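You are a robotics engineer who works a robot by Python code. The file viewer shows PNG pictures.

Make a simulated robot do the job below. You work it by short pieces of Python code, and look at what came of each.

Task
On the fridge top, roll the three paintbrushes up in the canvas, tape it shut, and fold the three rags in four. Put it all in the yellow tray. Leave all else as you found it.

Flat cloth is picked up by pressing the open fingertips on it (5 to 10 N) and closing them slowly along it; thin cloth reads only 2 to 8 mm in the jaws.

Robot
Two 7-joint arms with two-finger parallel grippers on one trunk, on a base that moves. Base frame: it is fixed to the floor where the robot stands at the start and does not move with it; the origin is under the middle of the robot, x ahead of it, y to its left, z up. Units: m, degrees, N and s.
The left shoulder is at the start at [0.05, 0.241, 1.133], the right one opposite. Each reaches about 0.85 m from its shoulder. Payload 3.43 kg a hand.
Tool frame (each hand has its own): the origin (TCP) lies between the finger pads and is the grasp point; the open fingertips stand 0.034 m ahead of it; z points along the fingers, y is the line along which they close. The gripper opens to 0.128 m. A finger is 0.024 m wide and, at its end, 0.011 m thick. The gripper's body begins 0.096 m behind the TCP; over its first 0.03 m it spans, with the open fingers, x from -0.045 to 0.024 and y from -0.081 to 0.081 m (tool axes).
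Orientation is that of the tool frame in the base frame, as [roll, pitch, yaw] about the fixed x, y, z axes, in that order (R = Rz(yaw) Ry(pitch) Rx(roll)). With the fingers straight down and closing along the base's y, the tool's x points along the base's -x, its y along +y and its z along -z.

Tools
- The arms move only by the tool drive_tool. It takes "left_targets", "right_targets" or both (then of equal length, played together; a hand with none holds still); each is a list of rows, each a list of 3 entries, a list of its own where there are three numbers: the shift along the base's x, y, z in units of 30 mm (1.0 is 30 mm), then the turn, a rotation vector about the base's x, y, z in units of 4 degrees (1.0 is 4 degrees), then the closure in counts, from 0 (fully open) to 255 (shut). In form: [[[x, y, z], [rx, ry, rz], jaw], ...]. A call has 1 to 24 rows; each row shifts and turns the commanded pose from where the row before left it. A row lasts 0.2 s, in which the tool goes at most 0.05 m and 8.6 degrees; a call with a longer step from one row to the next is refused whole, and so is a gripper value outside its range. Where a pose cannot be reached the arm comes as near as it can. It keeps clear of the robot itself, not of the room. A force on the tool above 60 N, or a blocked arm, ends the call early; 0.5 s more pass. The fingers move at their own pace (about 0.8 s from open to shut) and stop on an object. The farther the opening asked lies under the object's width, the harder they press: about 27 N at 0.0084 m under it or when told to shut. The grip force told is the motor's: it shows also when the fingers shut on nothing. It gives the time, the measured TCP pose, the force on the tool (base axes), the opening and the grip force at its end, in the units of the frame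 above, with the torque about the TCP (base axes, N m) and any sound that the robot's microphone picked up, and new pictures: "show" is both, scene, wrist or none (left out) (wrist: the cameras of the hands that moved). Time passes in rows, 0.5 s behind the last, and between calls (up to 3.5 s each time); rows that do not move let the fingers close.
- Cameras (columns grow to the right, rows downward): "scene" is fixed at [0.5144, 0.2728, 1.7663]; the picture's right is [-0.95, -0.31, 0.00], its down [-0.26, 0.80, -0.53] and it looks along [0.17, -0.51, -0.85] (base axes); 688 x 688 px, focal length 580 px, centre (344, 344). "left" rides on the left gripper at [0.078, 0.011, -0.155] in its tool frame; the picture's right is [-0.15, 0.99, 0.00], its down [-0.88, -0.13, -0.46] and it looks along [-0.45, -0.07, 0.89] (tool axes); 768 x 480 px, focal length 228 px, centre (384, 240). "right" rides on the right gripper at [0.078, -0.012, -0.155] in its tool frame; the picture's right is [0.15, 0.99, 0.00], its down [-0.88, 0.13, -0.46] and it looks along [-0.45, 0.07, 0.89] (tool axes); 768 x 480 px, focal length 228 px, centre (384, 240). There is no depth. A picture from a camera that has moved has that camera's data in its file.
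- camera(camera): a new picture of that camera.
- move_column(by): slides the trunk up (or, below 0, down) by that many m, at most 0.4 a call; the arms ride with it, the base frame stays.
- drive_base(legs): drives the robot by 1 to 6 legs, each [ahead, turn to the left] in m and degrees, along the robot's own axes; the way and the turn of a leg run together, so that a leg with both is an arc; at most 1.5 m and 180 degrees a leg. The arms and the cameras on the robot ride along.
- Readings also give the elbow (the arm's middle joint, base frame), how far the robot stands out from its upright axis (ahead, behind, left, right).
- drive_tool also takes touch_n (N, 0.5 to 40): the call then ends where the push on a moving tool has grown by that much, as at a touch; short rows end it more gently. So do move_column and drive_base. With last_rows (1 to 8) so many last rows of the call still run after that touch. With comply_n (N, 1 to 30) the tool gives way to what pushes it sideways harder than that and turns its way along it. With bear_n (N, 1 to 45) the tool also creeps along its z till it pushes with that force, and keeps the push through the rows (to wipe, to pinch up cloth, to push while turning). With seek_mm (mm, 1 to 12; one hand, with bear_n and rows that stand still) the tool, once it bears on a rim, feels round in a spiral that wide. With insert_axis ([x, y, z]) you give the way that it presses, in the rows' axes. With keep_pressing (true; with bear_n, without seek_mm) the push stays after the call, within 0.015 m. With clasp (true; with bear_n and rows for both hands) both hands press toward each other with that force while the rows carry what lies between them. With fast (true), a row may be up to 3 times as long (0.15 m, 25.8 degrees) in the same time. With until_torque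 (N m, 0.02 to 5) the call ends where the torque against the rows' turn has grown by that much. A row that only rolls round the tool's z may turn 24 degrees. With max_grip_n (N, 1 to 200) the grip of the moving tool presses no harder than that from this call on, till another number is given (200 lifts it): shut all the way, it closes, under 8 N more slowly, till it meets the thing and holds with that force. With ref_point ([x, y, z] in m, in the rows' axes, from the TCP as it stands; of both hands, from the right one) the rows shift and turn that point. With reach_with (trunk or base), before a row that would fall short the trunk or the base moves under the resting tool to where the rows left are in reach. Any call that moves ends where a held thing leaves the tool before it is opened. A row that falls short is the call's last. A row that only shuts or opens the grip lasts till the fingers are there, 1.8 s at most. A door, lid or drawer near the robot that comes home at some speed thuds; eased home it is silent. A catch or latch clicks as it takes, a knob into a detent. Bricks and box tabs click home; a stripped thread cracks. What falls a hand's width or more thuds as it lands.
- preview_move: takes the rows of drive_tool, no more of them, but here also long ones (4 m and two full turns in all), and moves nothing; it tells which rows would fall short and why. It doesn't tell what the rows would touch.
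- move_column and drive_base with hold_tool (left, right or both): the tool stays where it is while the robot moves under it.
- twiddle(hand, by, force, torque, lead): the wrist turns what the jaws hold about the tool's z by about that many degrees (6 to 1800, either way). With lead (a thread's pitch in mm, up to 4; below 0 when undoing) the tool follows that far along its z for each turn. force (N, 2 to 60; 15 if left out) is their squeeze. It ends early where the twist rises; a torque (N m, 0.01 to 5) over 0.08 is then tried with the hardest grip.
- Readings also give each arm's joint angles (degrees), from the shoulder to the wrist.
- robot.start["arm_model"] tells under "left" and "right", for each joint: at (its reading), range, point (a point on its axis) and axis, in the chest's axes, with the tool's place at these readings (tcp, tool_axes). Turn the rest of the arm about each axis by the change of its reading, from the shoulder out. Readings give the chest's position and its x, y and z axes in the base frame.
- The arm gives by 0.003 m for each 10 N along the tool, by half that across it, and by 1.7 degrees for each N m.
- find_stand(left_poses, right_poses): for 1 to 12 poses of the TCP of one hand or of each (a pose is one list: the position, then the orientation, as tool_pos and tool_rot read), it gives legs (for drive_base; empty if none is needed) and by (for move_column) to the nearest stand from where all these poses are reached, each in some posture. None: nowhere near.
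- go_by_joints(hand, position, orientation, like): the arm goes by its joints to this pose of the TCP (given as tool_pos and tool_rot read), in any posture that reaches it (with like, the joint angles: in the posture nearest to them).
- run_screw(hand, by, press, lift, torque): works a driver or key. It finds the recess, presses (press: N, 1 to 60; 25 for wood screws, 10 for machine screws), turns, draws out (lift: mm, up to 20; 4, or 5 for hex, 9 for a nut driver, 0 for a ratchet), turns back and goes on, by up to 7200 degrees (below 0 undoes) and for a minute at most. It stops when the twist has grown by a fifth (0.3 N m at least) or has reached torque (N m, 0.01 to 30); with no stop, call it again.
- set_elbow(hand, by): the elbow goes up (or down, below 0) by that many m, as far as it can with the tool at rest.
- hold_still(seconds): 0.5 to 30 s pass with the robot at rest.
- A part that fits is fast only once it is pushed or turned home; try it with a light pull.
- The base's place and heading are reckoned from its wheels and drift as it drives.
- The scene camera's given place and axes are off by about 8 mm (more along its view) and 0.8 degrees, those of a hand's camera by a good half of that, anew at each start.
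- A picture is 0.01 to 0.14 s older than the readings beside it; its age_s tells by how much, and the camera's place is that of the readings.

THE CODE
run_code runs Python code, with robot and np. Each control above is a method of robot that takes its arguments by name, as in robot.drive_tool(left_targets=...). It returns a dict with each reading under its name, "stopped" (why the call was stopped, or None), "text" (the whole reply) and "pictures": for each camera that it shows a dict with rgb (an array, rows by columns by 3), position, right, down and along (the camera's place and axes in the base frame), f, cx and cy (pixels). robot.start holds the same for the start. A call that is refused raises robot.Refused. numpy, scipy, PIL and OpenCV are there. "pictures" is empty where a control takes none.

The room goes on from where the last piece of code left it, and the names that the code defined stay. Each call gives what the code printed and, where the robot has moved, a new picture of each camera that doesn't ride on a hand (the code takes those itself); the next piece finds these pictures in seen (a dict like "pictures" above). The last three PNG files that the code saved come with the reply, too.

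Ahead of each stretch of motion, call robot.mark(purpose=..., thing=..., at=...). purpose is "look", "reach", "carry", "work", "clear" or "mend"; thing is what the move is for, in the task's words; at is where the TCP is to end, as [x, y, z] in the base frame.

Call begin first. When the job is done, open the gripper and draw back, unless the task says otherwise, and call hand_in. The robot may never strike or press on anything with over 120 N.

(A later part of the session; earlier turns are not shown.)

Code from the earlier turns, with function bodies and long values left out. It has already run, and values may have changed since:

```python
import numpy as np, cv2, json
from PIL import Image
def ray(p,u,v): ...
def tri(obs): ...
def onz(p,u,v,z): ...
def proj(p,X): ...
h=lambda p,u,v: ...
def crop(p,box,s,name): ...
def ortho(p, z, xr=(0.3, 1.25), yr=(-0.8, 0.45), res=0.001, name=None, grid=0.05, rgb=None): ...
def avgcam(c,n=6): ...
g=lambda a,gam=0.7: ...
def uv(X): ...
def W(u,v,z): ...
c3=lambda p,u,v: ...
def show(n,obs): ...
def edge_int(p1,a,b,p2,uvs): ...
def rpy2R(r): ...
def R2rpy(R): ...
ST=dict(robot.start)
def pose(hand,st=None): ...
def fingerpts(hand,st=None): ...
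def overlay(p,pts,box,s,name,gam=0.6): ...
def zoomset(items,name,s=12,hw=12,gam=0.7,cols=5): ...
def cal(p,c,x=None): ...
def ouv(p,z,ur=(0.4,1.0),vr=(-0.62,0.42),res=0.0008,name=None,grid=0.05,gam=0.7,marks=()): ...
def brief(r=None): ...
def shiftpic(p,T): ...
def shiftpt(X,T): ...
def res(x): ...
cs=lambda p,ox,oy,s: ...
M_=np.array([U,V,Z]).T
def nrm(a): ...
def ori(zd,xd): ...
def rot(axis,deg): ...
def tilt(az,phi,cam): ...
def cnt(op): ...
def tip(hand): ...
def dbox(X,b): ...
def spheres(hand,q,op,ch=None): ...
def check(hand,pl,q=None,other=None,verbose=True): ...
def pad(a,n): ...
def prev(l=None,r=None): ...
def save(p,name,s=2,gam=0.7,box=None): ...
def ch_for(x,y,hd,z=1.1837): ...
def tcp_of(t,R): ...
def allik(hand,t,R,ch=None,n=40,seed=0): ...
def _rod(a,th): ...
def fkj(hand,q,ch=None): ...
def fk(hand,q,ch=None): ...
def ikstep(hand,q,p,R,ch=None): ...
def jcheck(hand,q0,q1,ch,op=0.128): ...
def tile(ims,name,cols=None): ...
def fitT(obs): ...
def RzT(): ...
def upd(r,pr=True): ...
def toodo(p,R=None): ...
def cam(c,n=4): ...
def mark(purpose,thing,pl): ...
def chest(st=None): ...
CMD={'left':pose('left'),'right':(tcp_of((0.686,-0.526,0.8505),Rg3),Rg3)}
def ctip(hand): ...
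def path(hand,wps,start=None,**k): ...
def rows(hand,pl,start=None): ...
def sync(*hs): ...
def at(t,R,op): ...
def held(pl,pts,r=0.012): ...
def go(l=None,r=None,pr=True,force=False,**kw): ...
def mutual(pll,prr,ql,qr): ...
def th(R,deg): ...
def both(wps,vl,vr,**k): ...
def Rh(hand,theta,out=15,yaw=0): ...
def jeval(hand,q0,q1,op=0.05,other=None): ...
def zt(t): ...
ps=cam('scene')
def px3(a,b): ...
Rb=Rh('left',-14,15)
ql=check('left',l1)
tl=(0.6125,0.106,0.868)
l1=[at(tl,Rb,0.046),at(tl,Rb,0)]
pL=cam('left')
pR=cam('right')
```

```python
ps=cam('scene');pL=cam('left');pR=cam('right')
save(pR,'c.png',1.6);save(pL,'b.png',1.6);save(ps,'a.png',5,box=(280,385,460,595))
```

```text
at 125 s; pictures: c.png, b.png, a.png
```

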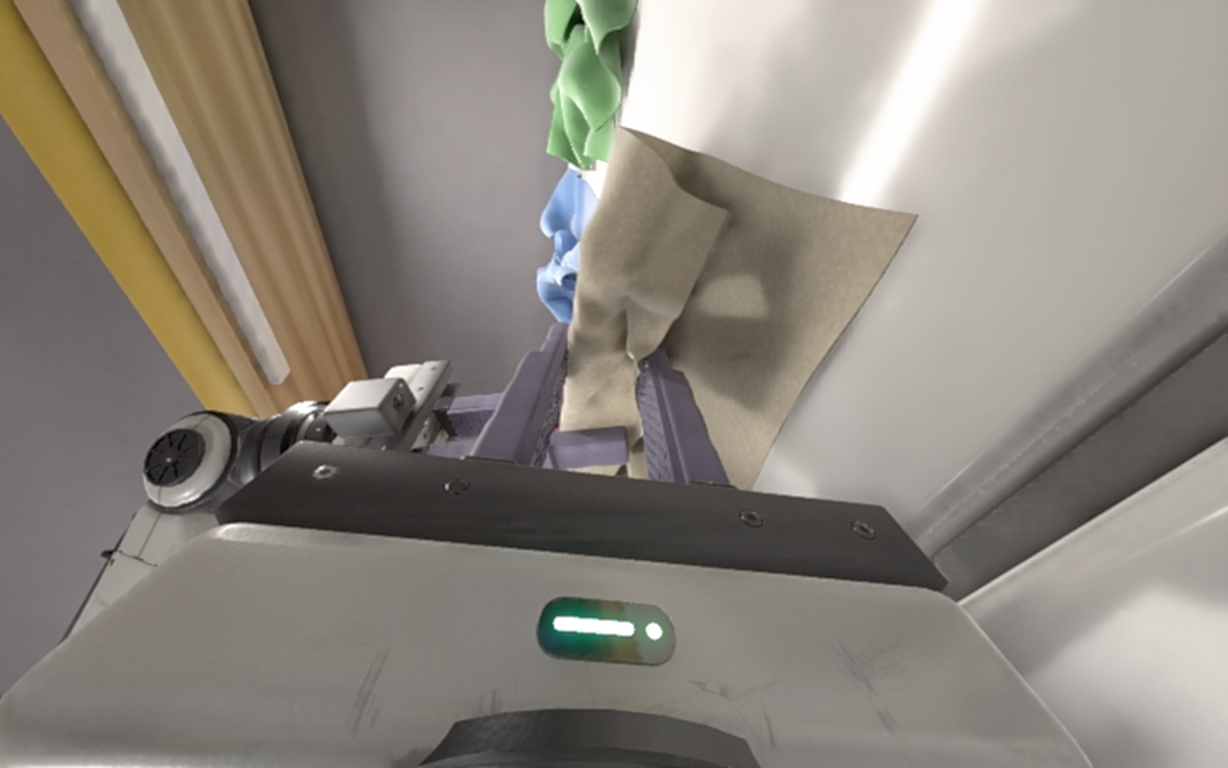

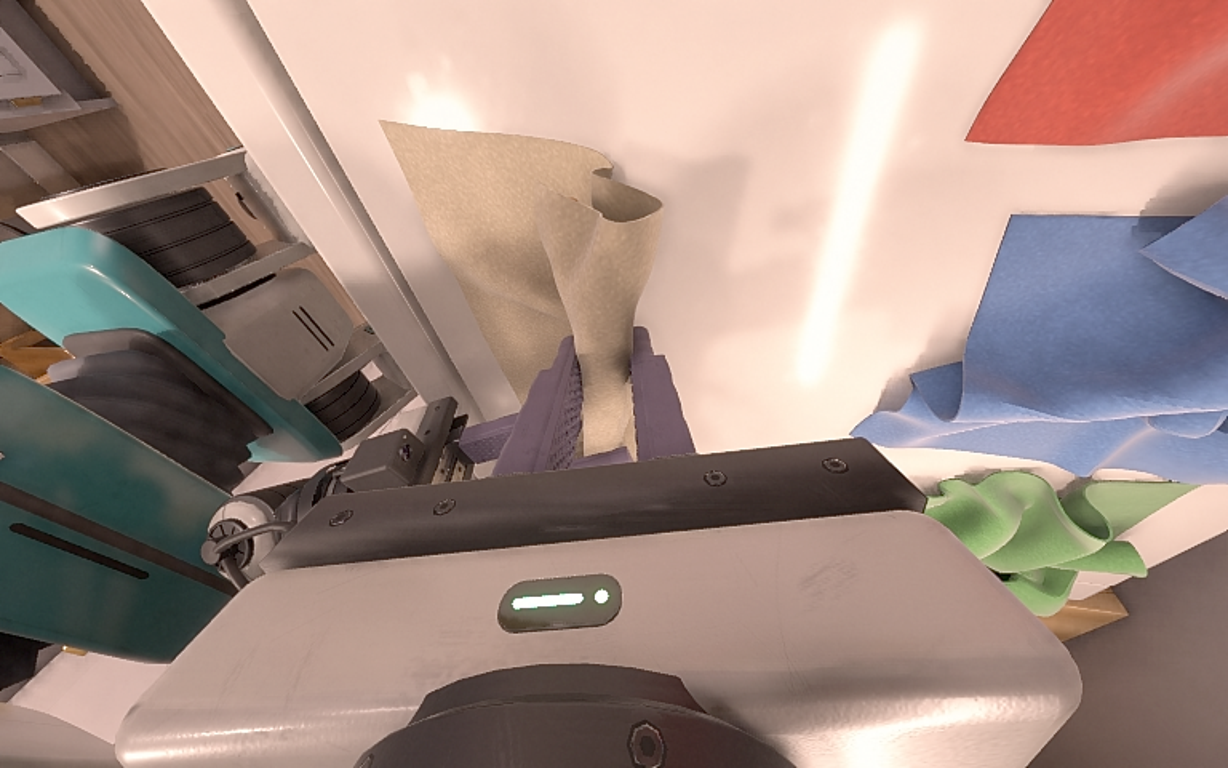

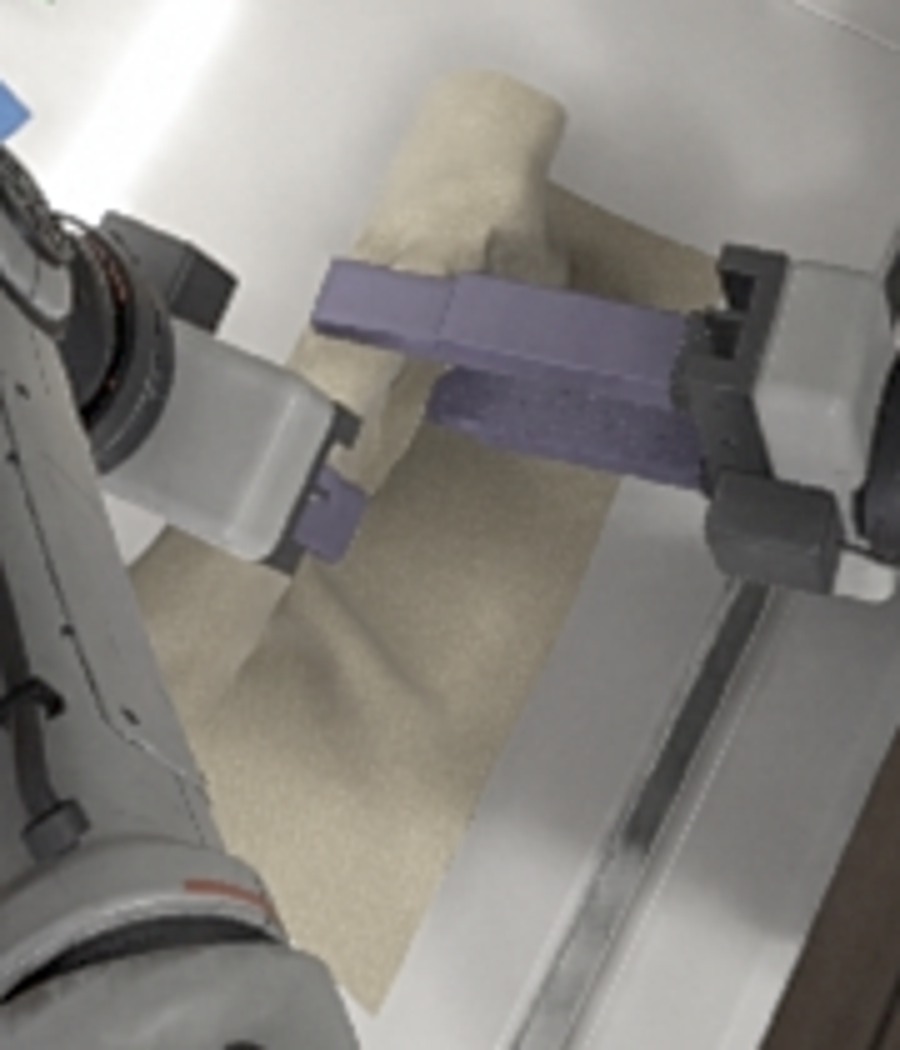

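```python
pL=cam('left',8);pR=cam('right',8)
save(pR,'c.png',5,gam=0.6,box=(320,65,490,305));save(pL,'b.png',5,gam=1.0,box=(300,65,470,305))
ouv(pL,0.895,(0.5,0.68),(-0.05,0.26),0.0003,'a.png',grid=0.02,gam=1.0)
show('right end apex',[(pR,388.8,79.4),(ps,280+440/5,385+80/5)])
show('right end near',[(pR,675/1.6,178/1.6),(ps,280+565/5,385+120/5)])
print('tail corners',uv(onz(pR,917/1.6,213/1.6,0.851)),uv(onz(pL,380/1.6,120/1.6,0.851)),uv(pL['position']))
```

```text
right end apex [ 0.6183 -0.1558  0.8898] uv [ 0.6363 -0.0405  0.8898] [0.004, 0.004]
right end near [ 0.5734 -0.146   0.8871] uv [ 0.5904 -0.0391  0.8871] [0.0054, 0.0054]
tail corners [ 0.5277 -0.0416  0.851 ] [0.5181 0.2226 0.851 ] [0.6668 0.2304 1.0273]
at 129 s; pictures: c.png, b.png, a.png
```

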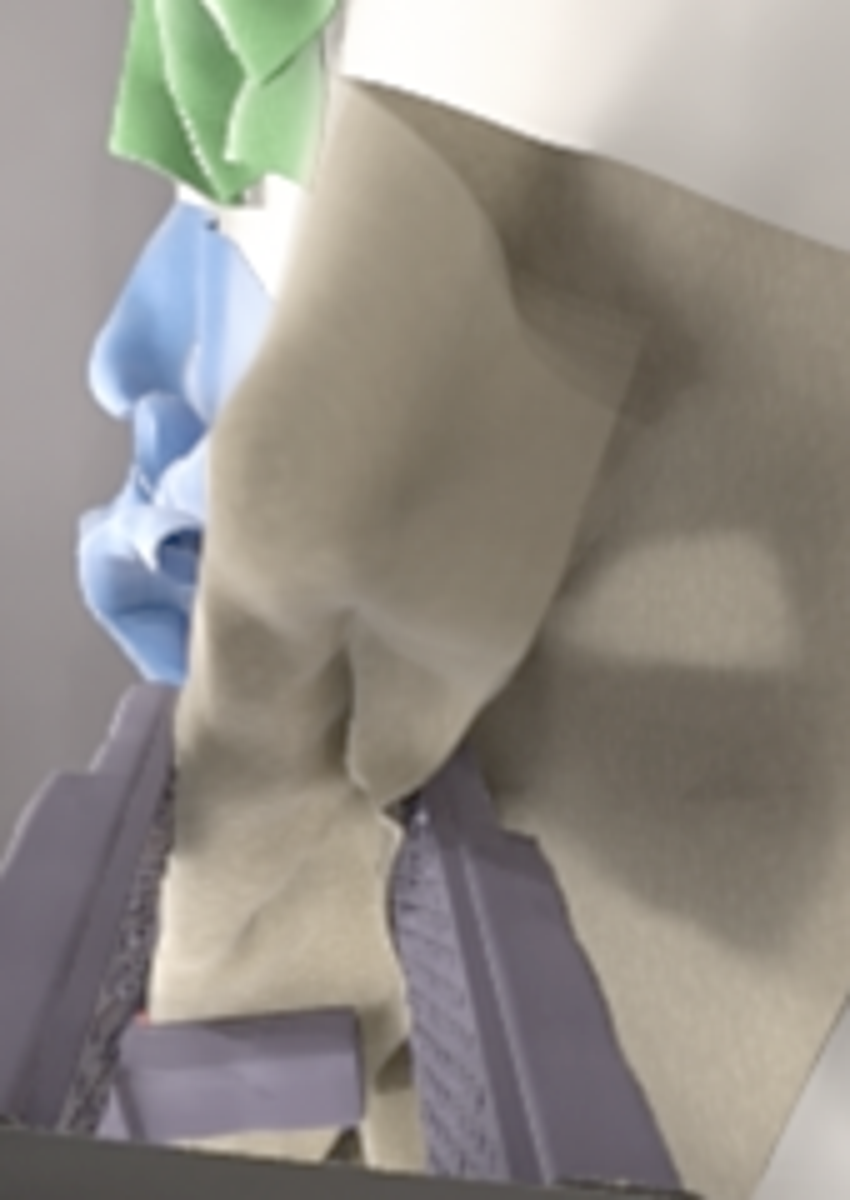

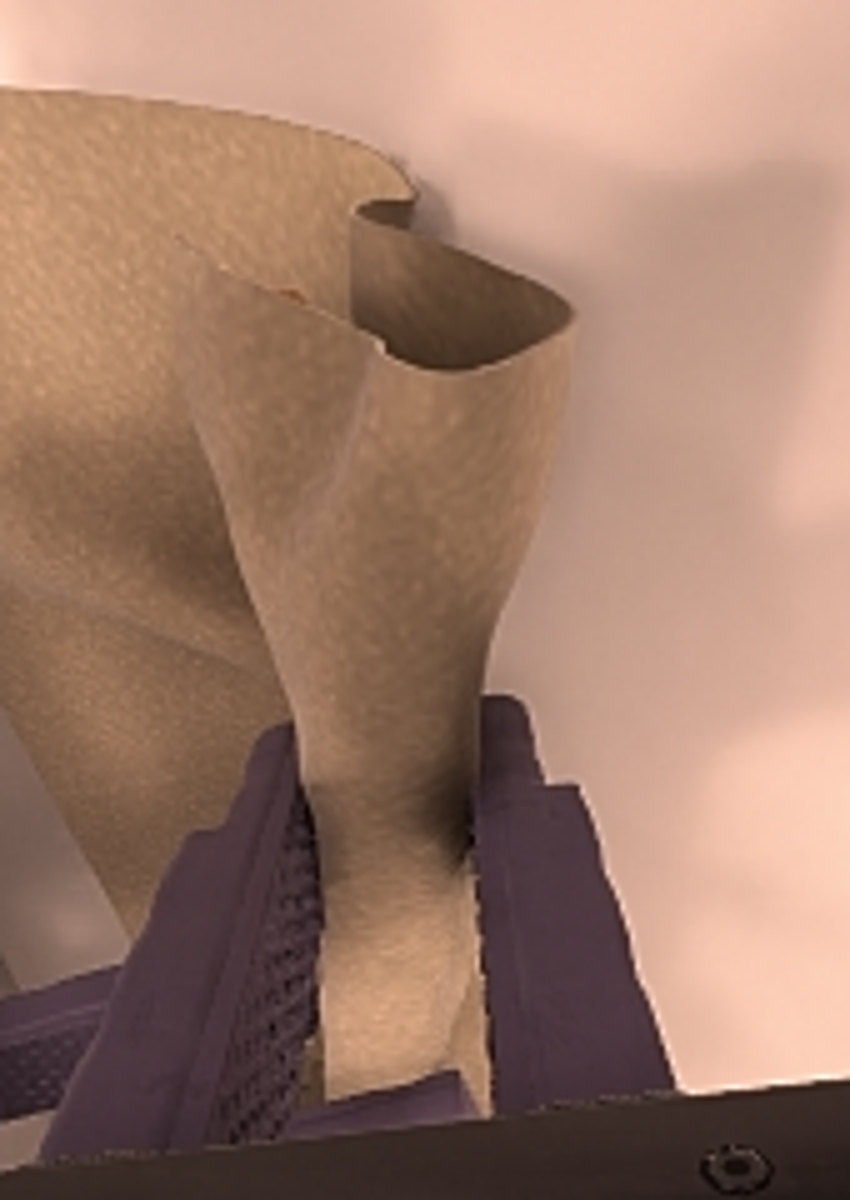

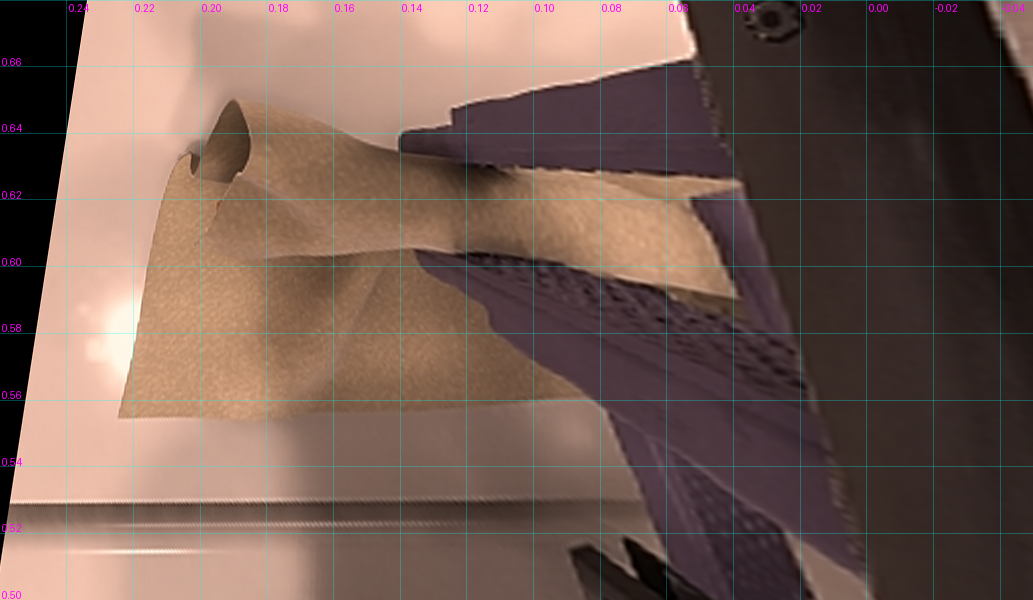

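```python
tR,RR=ctip('right');zR=M_.T@RR[:,2]
r1=[at(tR+[0,0,0.0005],RR,0.049)]*3
r2=path('right',[(tR-0.055*zR+[0,0,0.001],RR,0.049)],start=(tR+[0,0,0.0005],RR,0.049),vmax=0.018)
mark('clear','canvas with the paintbrushes',r2)
go(r=r1+r2)
ps=cam('scene');pL=cam('left');pR=cam('right')
save(pR,'c.png',4,gam=0.6,box=(300,65,560,305));save(pL,'b.png',4,gam=1.0,box=(230,65,490,305));save(ps,'a.png',5,box=(280,385,460,595))
```

```text
left tip [0.6115 0.1059 0.8679] z [-0.23 -0.26 -0.94] x [-0.06  0.97 -0.25] open 0.0262 g 13.8 F [-0.4 -1.5  1.3] elb [0.45 0.35 1.22] q [99, 16, -120, 66, 132, -70, -55]
right tip [0.5692 0.0455 0.9035] z [ 0.94  0.17 -0.28] x [ 0.17 -0.98 -0.05] open 0.0488 g 0.0 F [-1.8 -2.1  3.5] elb [ 0.49 -0.19  1.14] q [84, 1, -132, 123, 2, -111, 44]
t 131.2 chest [ 0.1194 -0.0015  1.1834]
  > right joints allow a turn about the tool's z of: [190.0, -70.0]
  > stops so far: 1
at 132 s; pictures: scene, c.png, b.png, a.png
```

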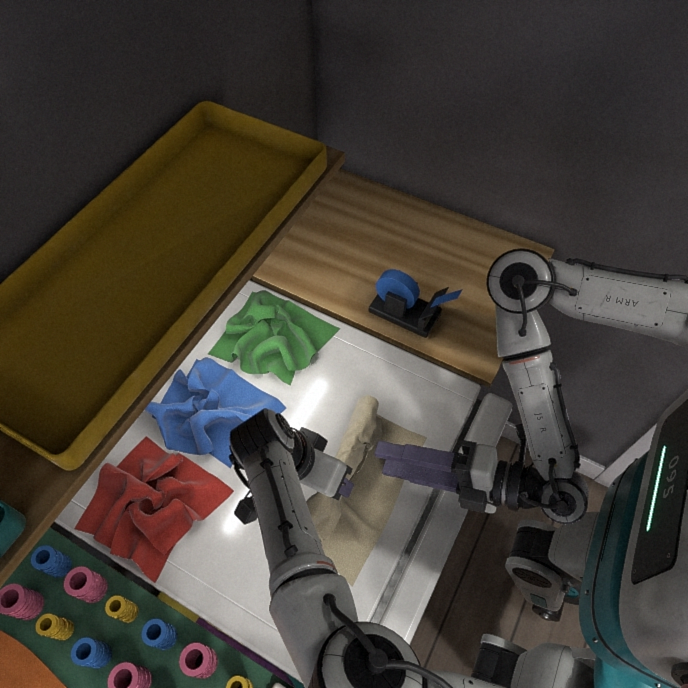

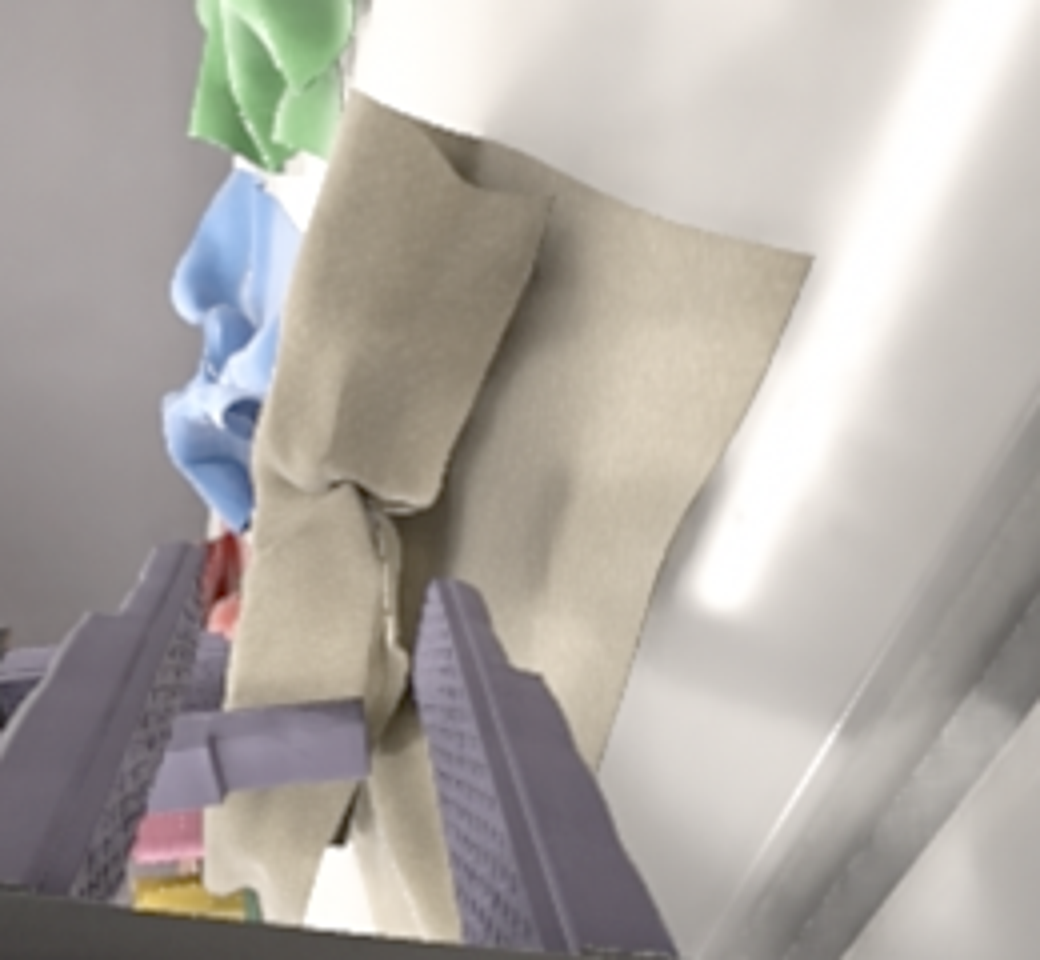

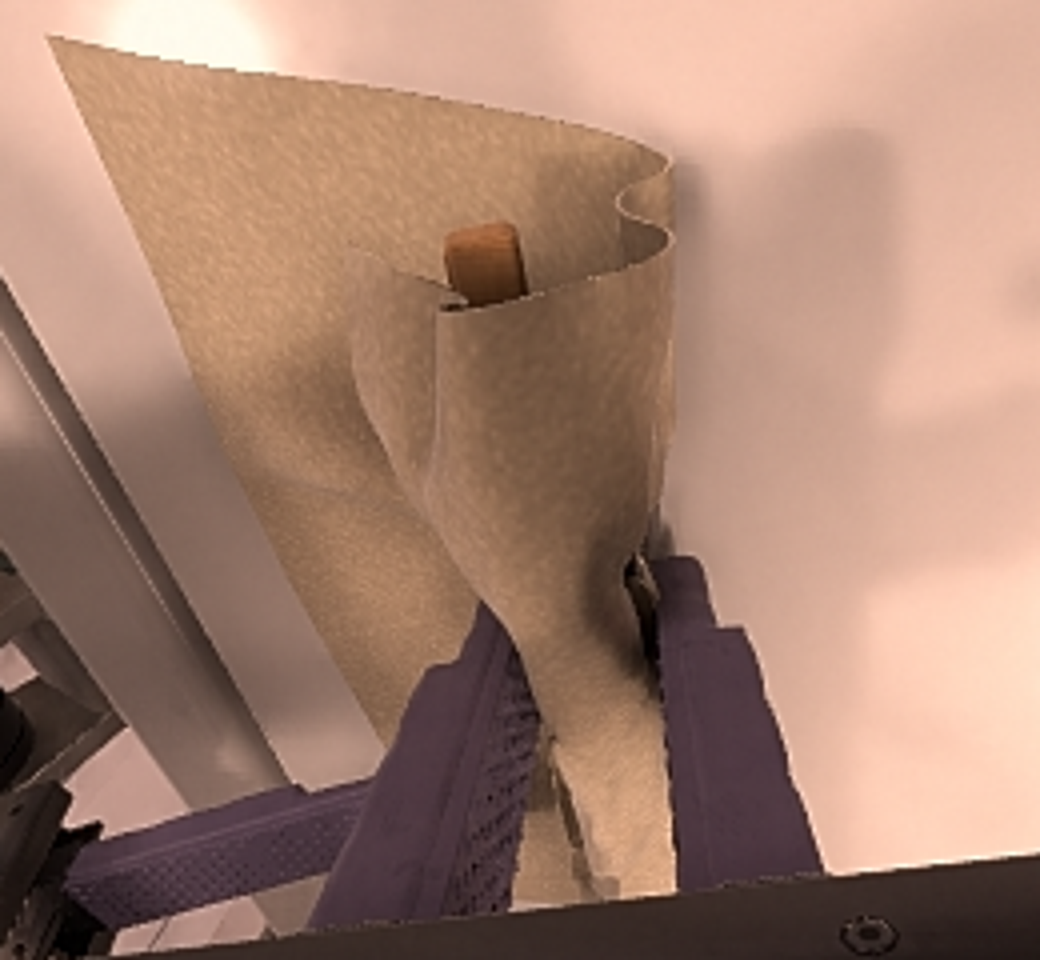

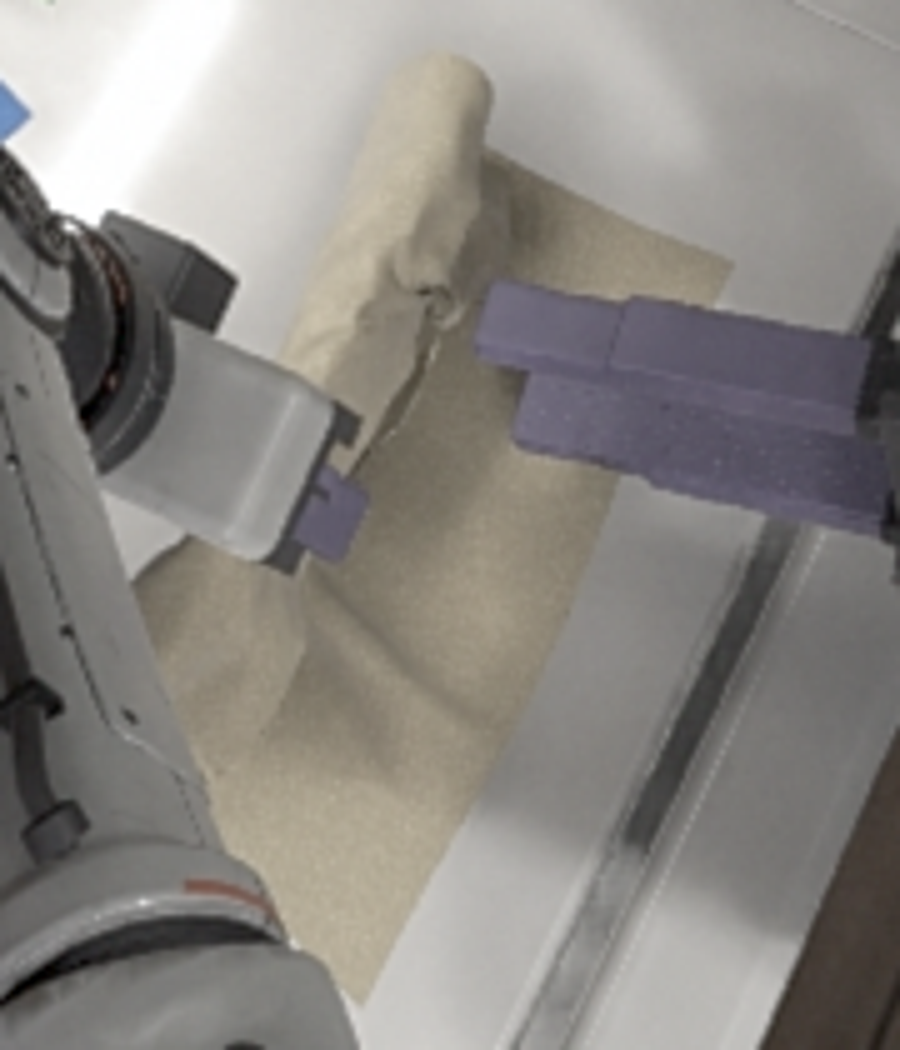

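```python
ps=cam('scene',12);pL=cam('left',12);pR=cam('right',12)
def crop(p,box,s,gam=0.8):
    im=Image.fromarray(g(p['rgb'],gam)).crop(box);a=np.array(im).astype(float);lo,hi=np.percentile(a,[0.5,99.5]);a=np.clip((a-lo)/(hi-lo),0,1)*255
    return Image.fromarray(a.astype(np.uint8)).resize((int(im.width*s),int(im.height*s)),Image.LANCZOS)
crop(pR,(345,150,435,305),8).save('c.png');crop(pL,(335,170,425,300),9).save('b.png');crop(ps,(325,390,400,490),11).save('a.png')
```

```text
at 132 s; pictures: c.png, b.png, a.png
```

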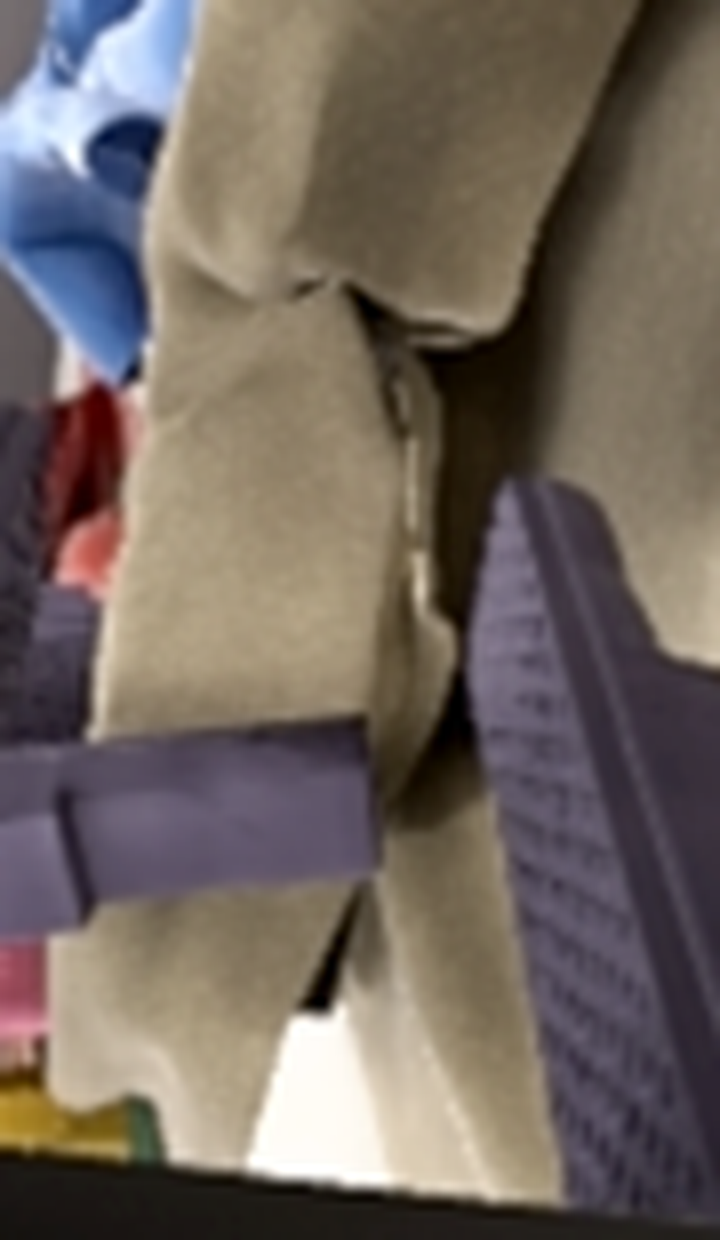

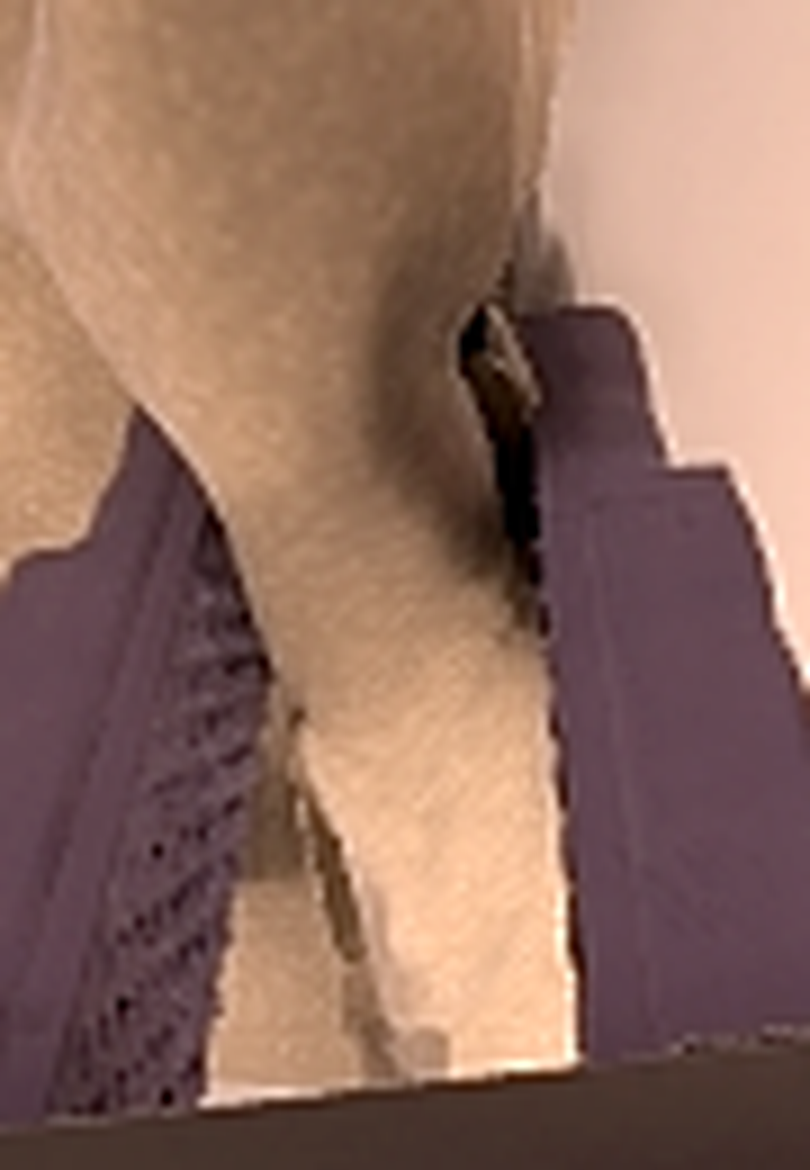

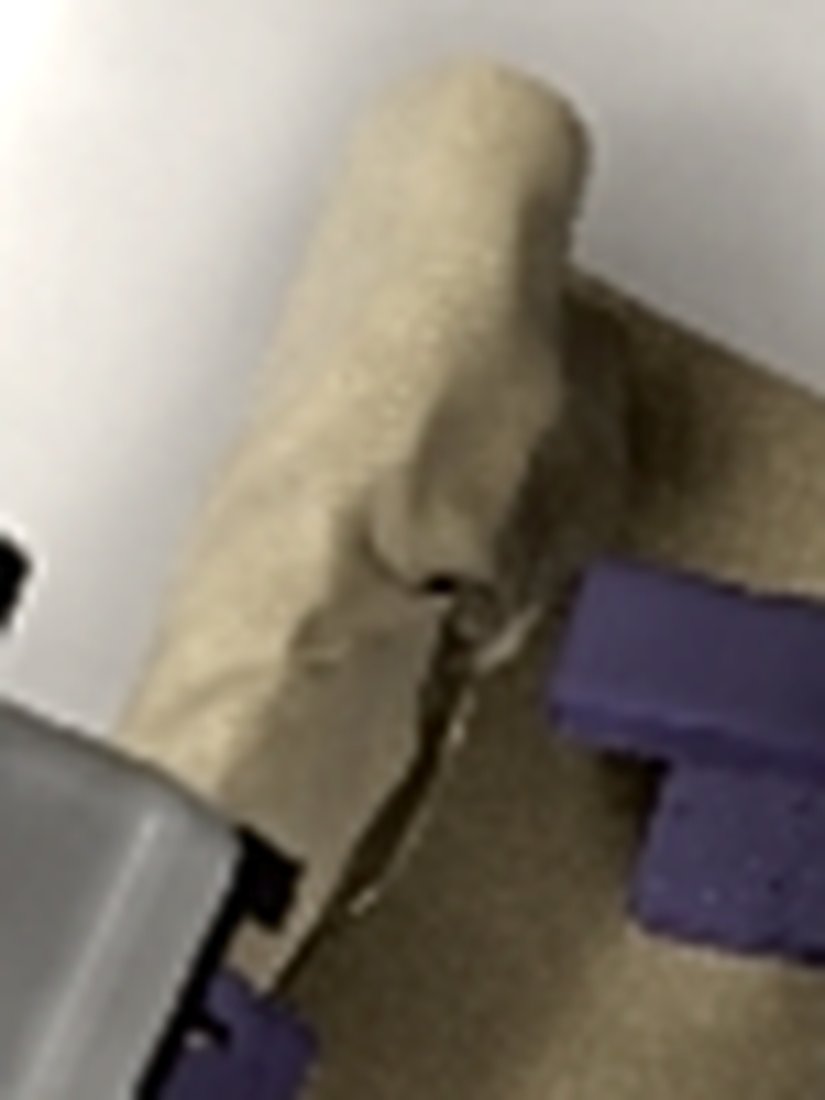

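```python
def stroke(hand,v,t0,t1,u0,u1,z0,z1,out,zmid=None,depth=0.02,**k):
    w=[]
    for s in(0.2,0.4,0.6,0.8,1.0):
        t=t0+(t1-t0)*s
        z=np.interp(s,[0,0.3,1],[z0,zmid if zmid else z0+(z1-z0)*0.3,z1])
        w.append(((u0+(u1-u0)*s,v,z),Rh(hand,t,out),0))
    return path(hand,w,**k)
l2=stroke('left',0.106,-14,70,0.6125,0.630,0.868,0.881,15,zmid=0.868,wmax=6)
r2=path('right',[((0.566,0.025,0.935),Rh('right',52,14),0.06),((0.595,0.005,0.965),Rh('right',20,15),0.07),((0.615,0.02,0.955),Rh('right',-4,15),0.075)],n=len(l2))
qr=check('right',r2);ql=check('left',l2);mutual(l2,r2,ql,qr)
prev(l2,r2)
```

```text
right 16 rows err 0.0002 q_end [102, 23, -102, 83, 113, -73, -30] elb [ 0.47 -0.3   1.24] wrist [ 0.63 -0.05  1.22]
   near: {'fridge': (0.031, 'body', 0)}
left 16 rows err 0.0001 q_end [88, 26, -137, 123, -17, -78, 41] elb [0.43 0.41 1.16] wrist [0.38 0.18 0.97]
   near: {'fridge': (0.009, 'body', 15), 'roll': (0.009, 'fing', 15)}
   mutual (0.083, 'body', 'fing', 5)
preview: every row is in reach
at 132 s; pictures: scene
```

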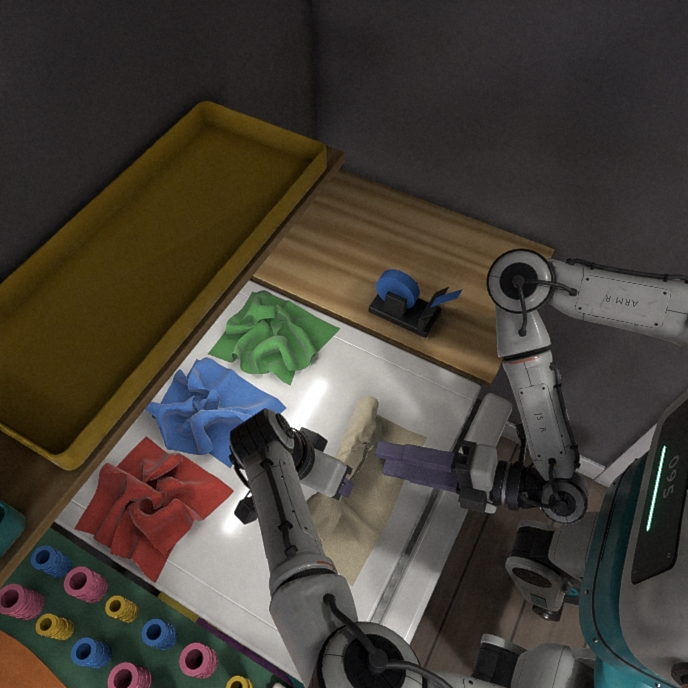

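```python
mark('work','canvas with the paintbrushes',l2)
go(l=l2,r=r2,max_grip_n=7)
ps=cam('scene');pL=cam('left');pR=cam('right')
save(pR,'c.png',4,gam=1.0,box=(270,65,530,305));save(pL,'b.png',3,gam=0.8,box=(200,20,560,305));save(ps,'a.png',5,box=(270,385,460,595))
```

```text
left tip [0.629  0.1058 0.881 ] z [ 0.91 -0.26 -0.33] x [ 0.24  0.97 -0.09] open 0.0262 g 8.4 F [-1.5  2.3 -0.3] elb [0.4  0.44 1.12] q [78, 34, -125, 123, -20, -75, 30]
right tip [0.6145 0.0205 0.9542] z [-0.07  0.26 -0.96] x [-0.01 -0.97 -0.26] open 0.0747 g 0.0 F [-1.7 -0.   1.8] elb [ 0.48 -0.31  1.23] q [100, 23, -99, 83, 111, -75, -30]
t 135.3 chest [ 0.1193 -0.0015  1.1827]
  > left joints allow a turn about the tool's z of: [220.0, -250.0]
  > right joints allow a turn about the tool's z of: [230.0, -140.0]
  > stops so far: 1
at 135 s; pictures: scene, c.png, b.png, a.png
```

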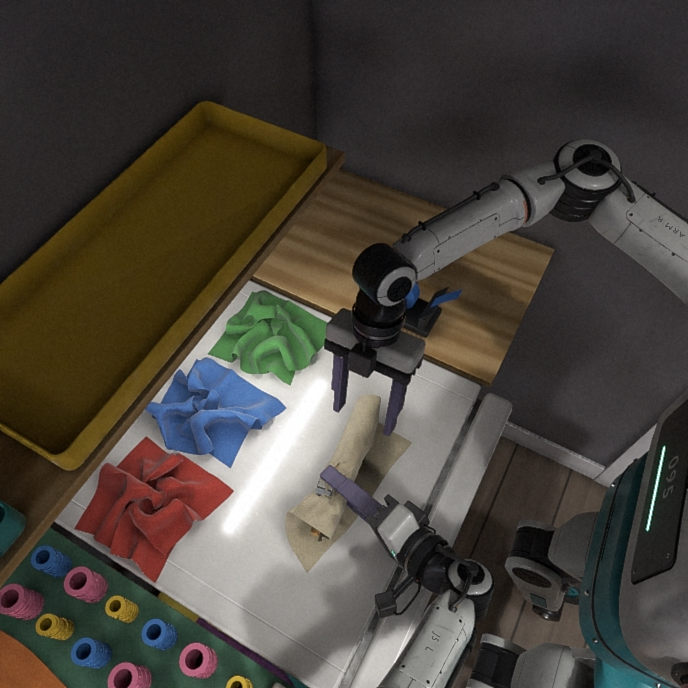

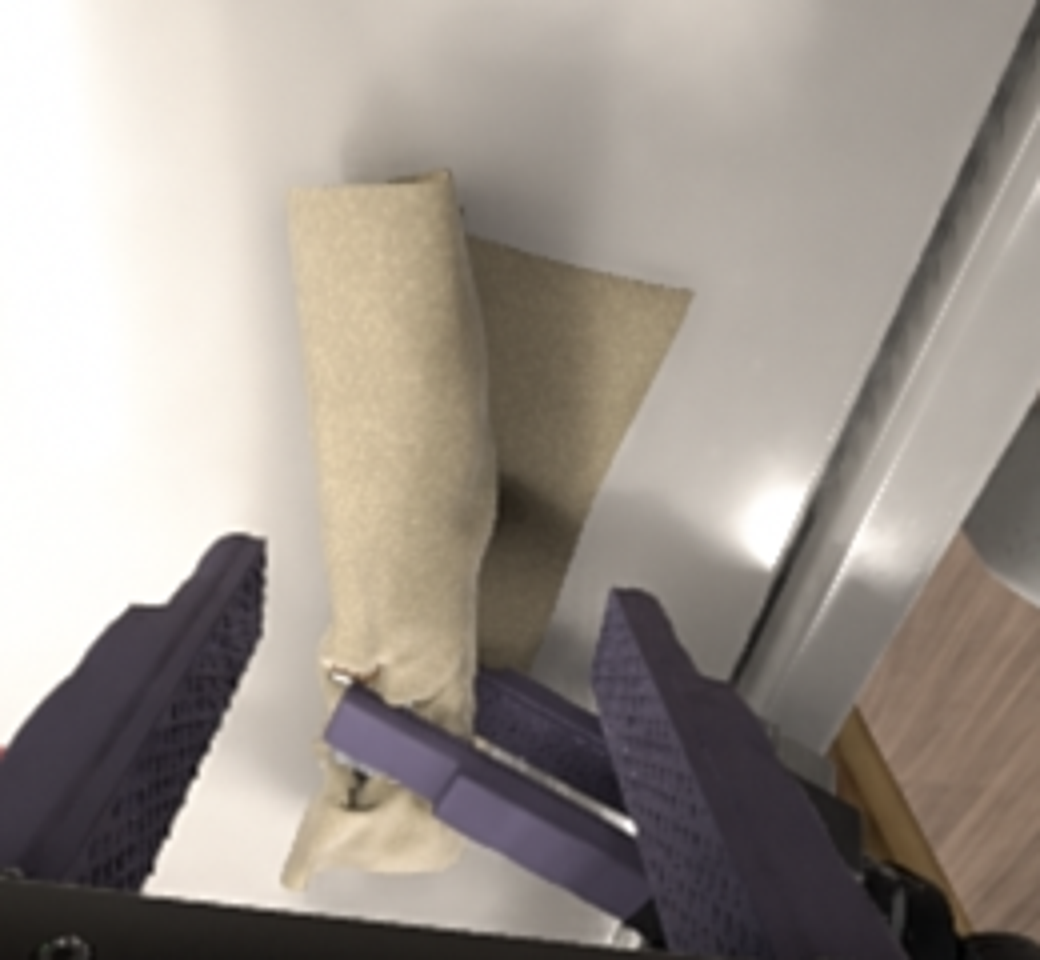

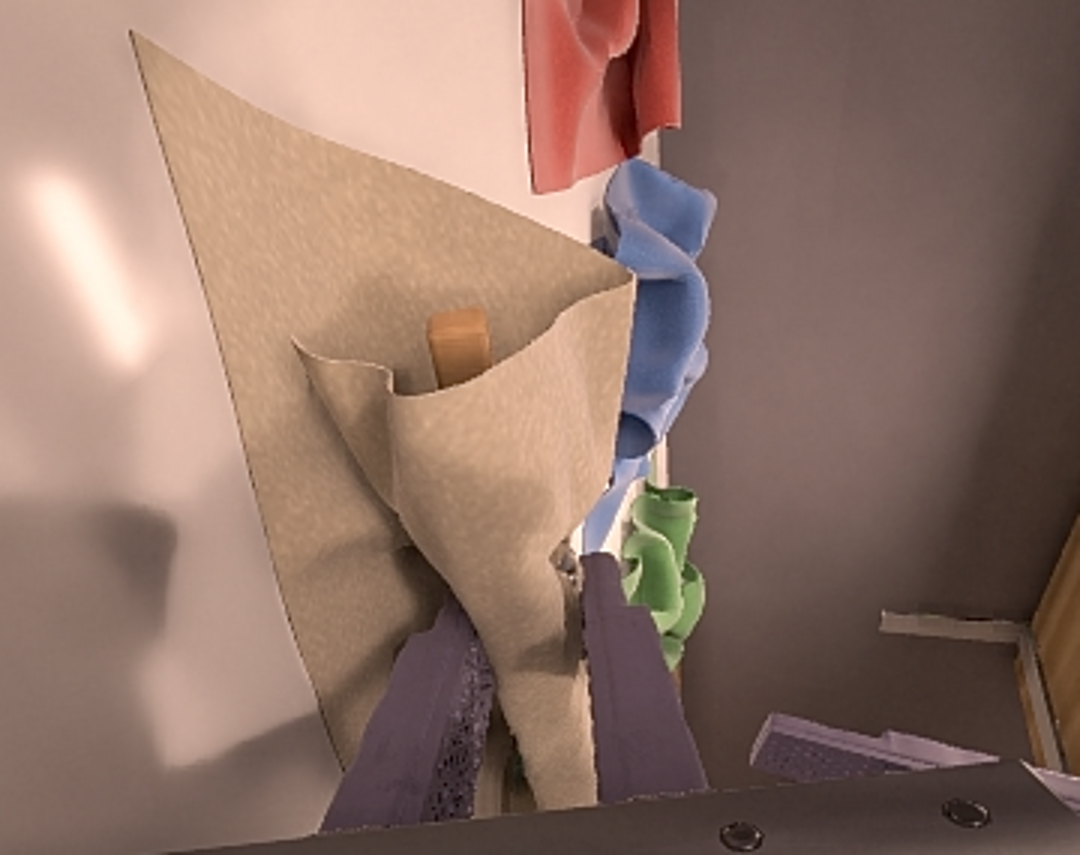

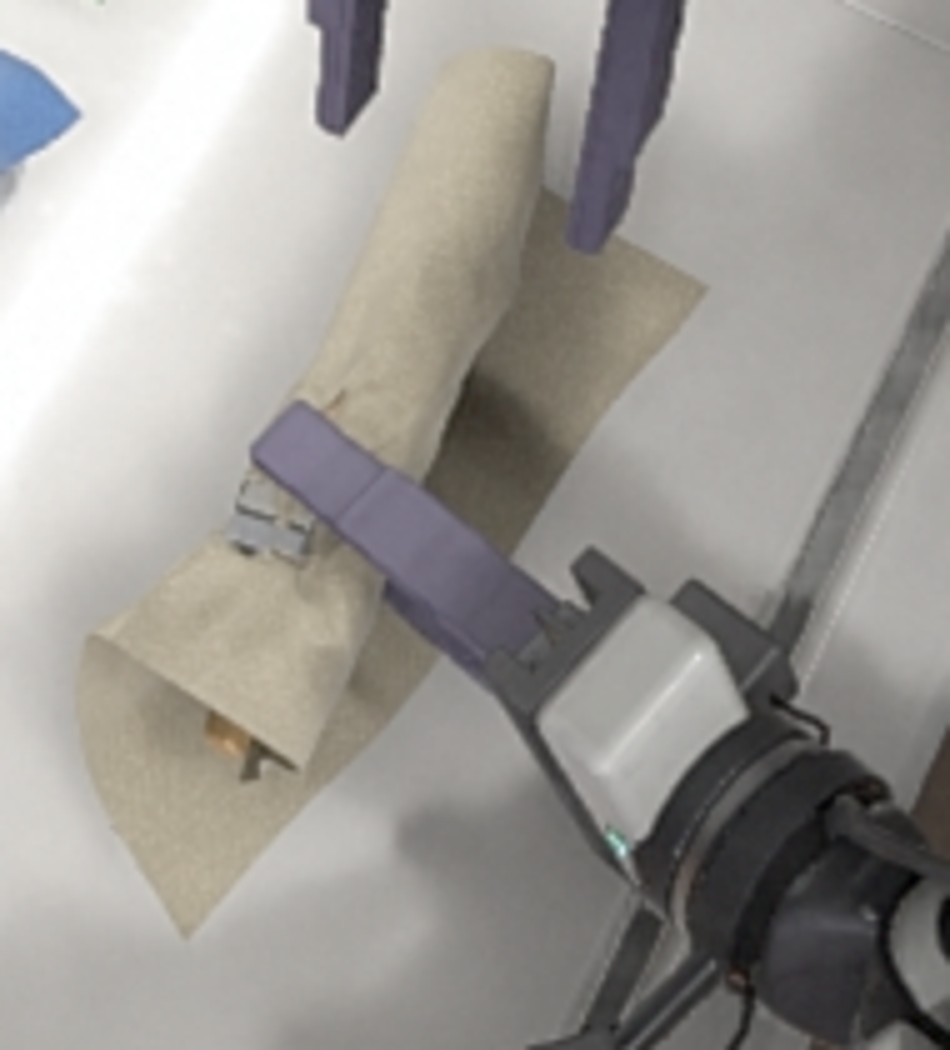

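```python
ouv(pR,0.885,(0.52,0.70),(-0.08,0.24),0.0003,'c.png',grid=0.02,gam=1.2)
ouv(ps,0.885,(0.52,0.70),(-0.08,0.26),0.0003,'b.png',grid=0.02,gam=0.8)
tL,RL=ctip('left')
l1=[at(tL+[0,0,0.001],RL,0.034),at(tL+[-0.001,0,0.004],RL,0.042),at(tL+[-0.002,0,0.006],RL,0.046),at(tL+[-0.002,0,0.006],RL,0.046)]
mark('clear','canvas with the paintbrushes',l1)
go(l=l1)
ps=cam('scene',8)
save(ps,'a.png',5,box=(270,385,460,595))
```

```text
left tip [0.6276 0.106  0.8872] z [ 0.91 -0.26 -0.33] x [ 0.24  0.97 -0.09] open 0.0464 g 0.3 F [-0.9  2.7 -1.3] elb [0.4  0.44 1.12] q [79, 34, -125, 124, -19, -75, 29]
right tip [0.6147 0.0202 0.9542] z [-0.07  0.26 -0.96] x [-0.02 -0.97 -0.26] open 0.0747 g 0.0 F [-1.7 -0.1  1.7] elb [ 0.48 -0.31  1.23] q [100, 23, -99, 83, 111, -75, -29]
t 136.5 chest [ 0.1194 -0.0015  1.1827]
  > left joints allow a turn about the tool's z of: [220.0, -250.0]
  > stops so far: 1
at 136 s; pictures: scene, c.png, b.png, a.png
```

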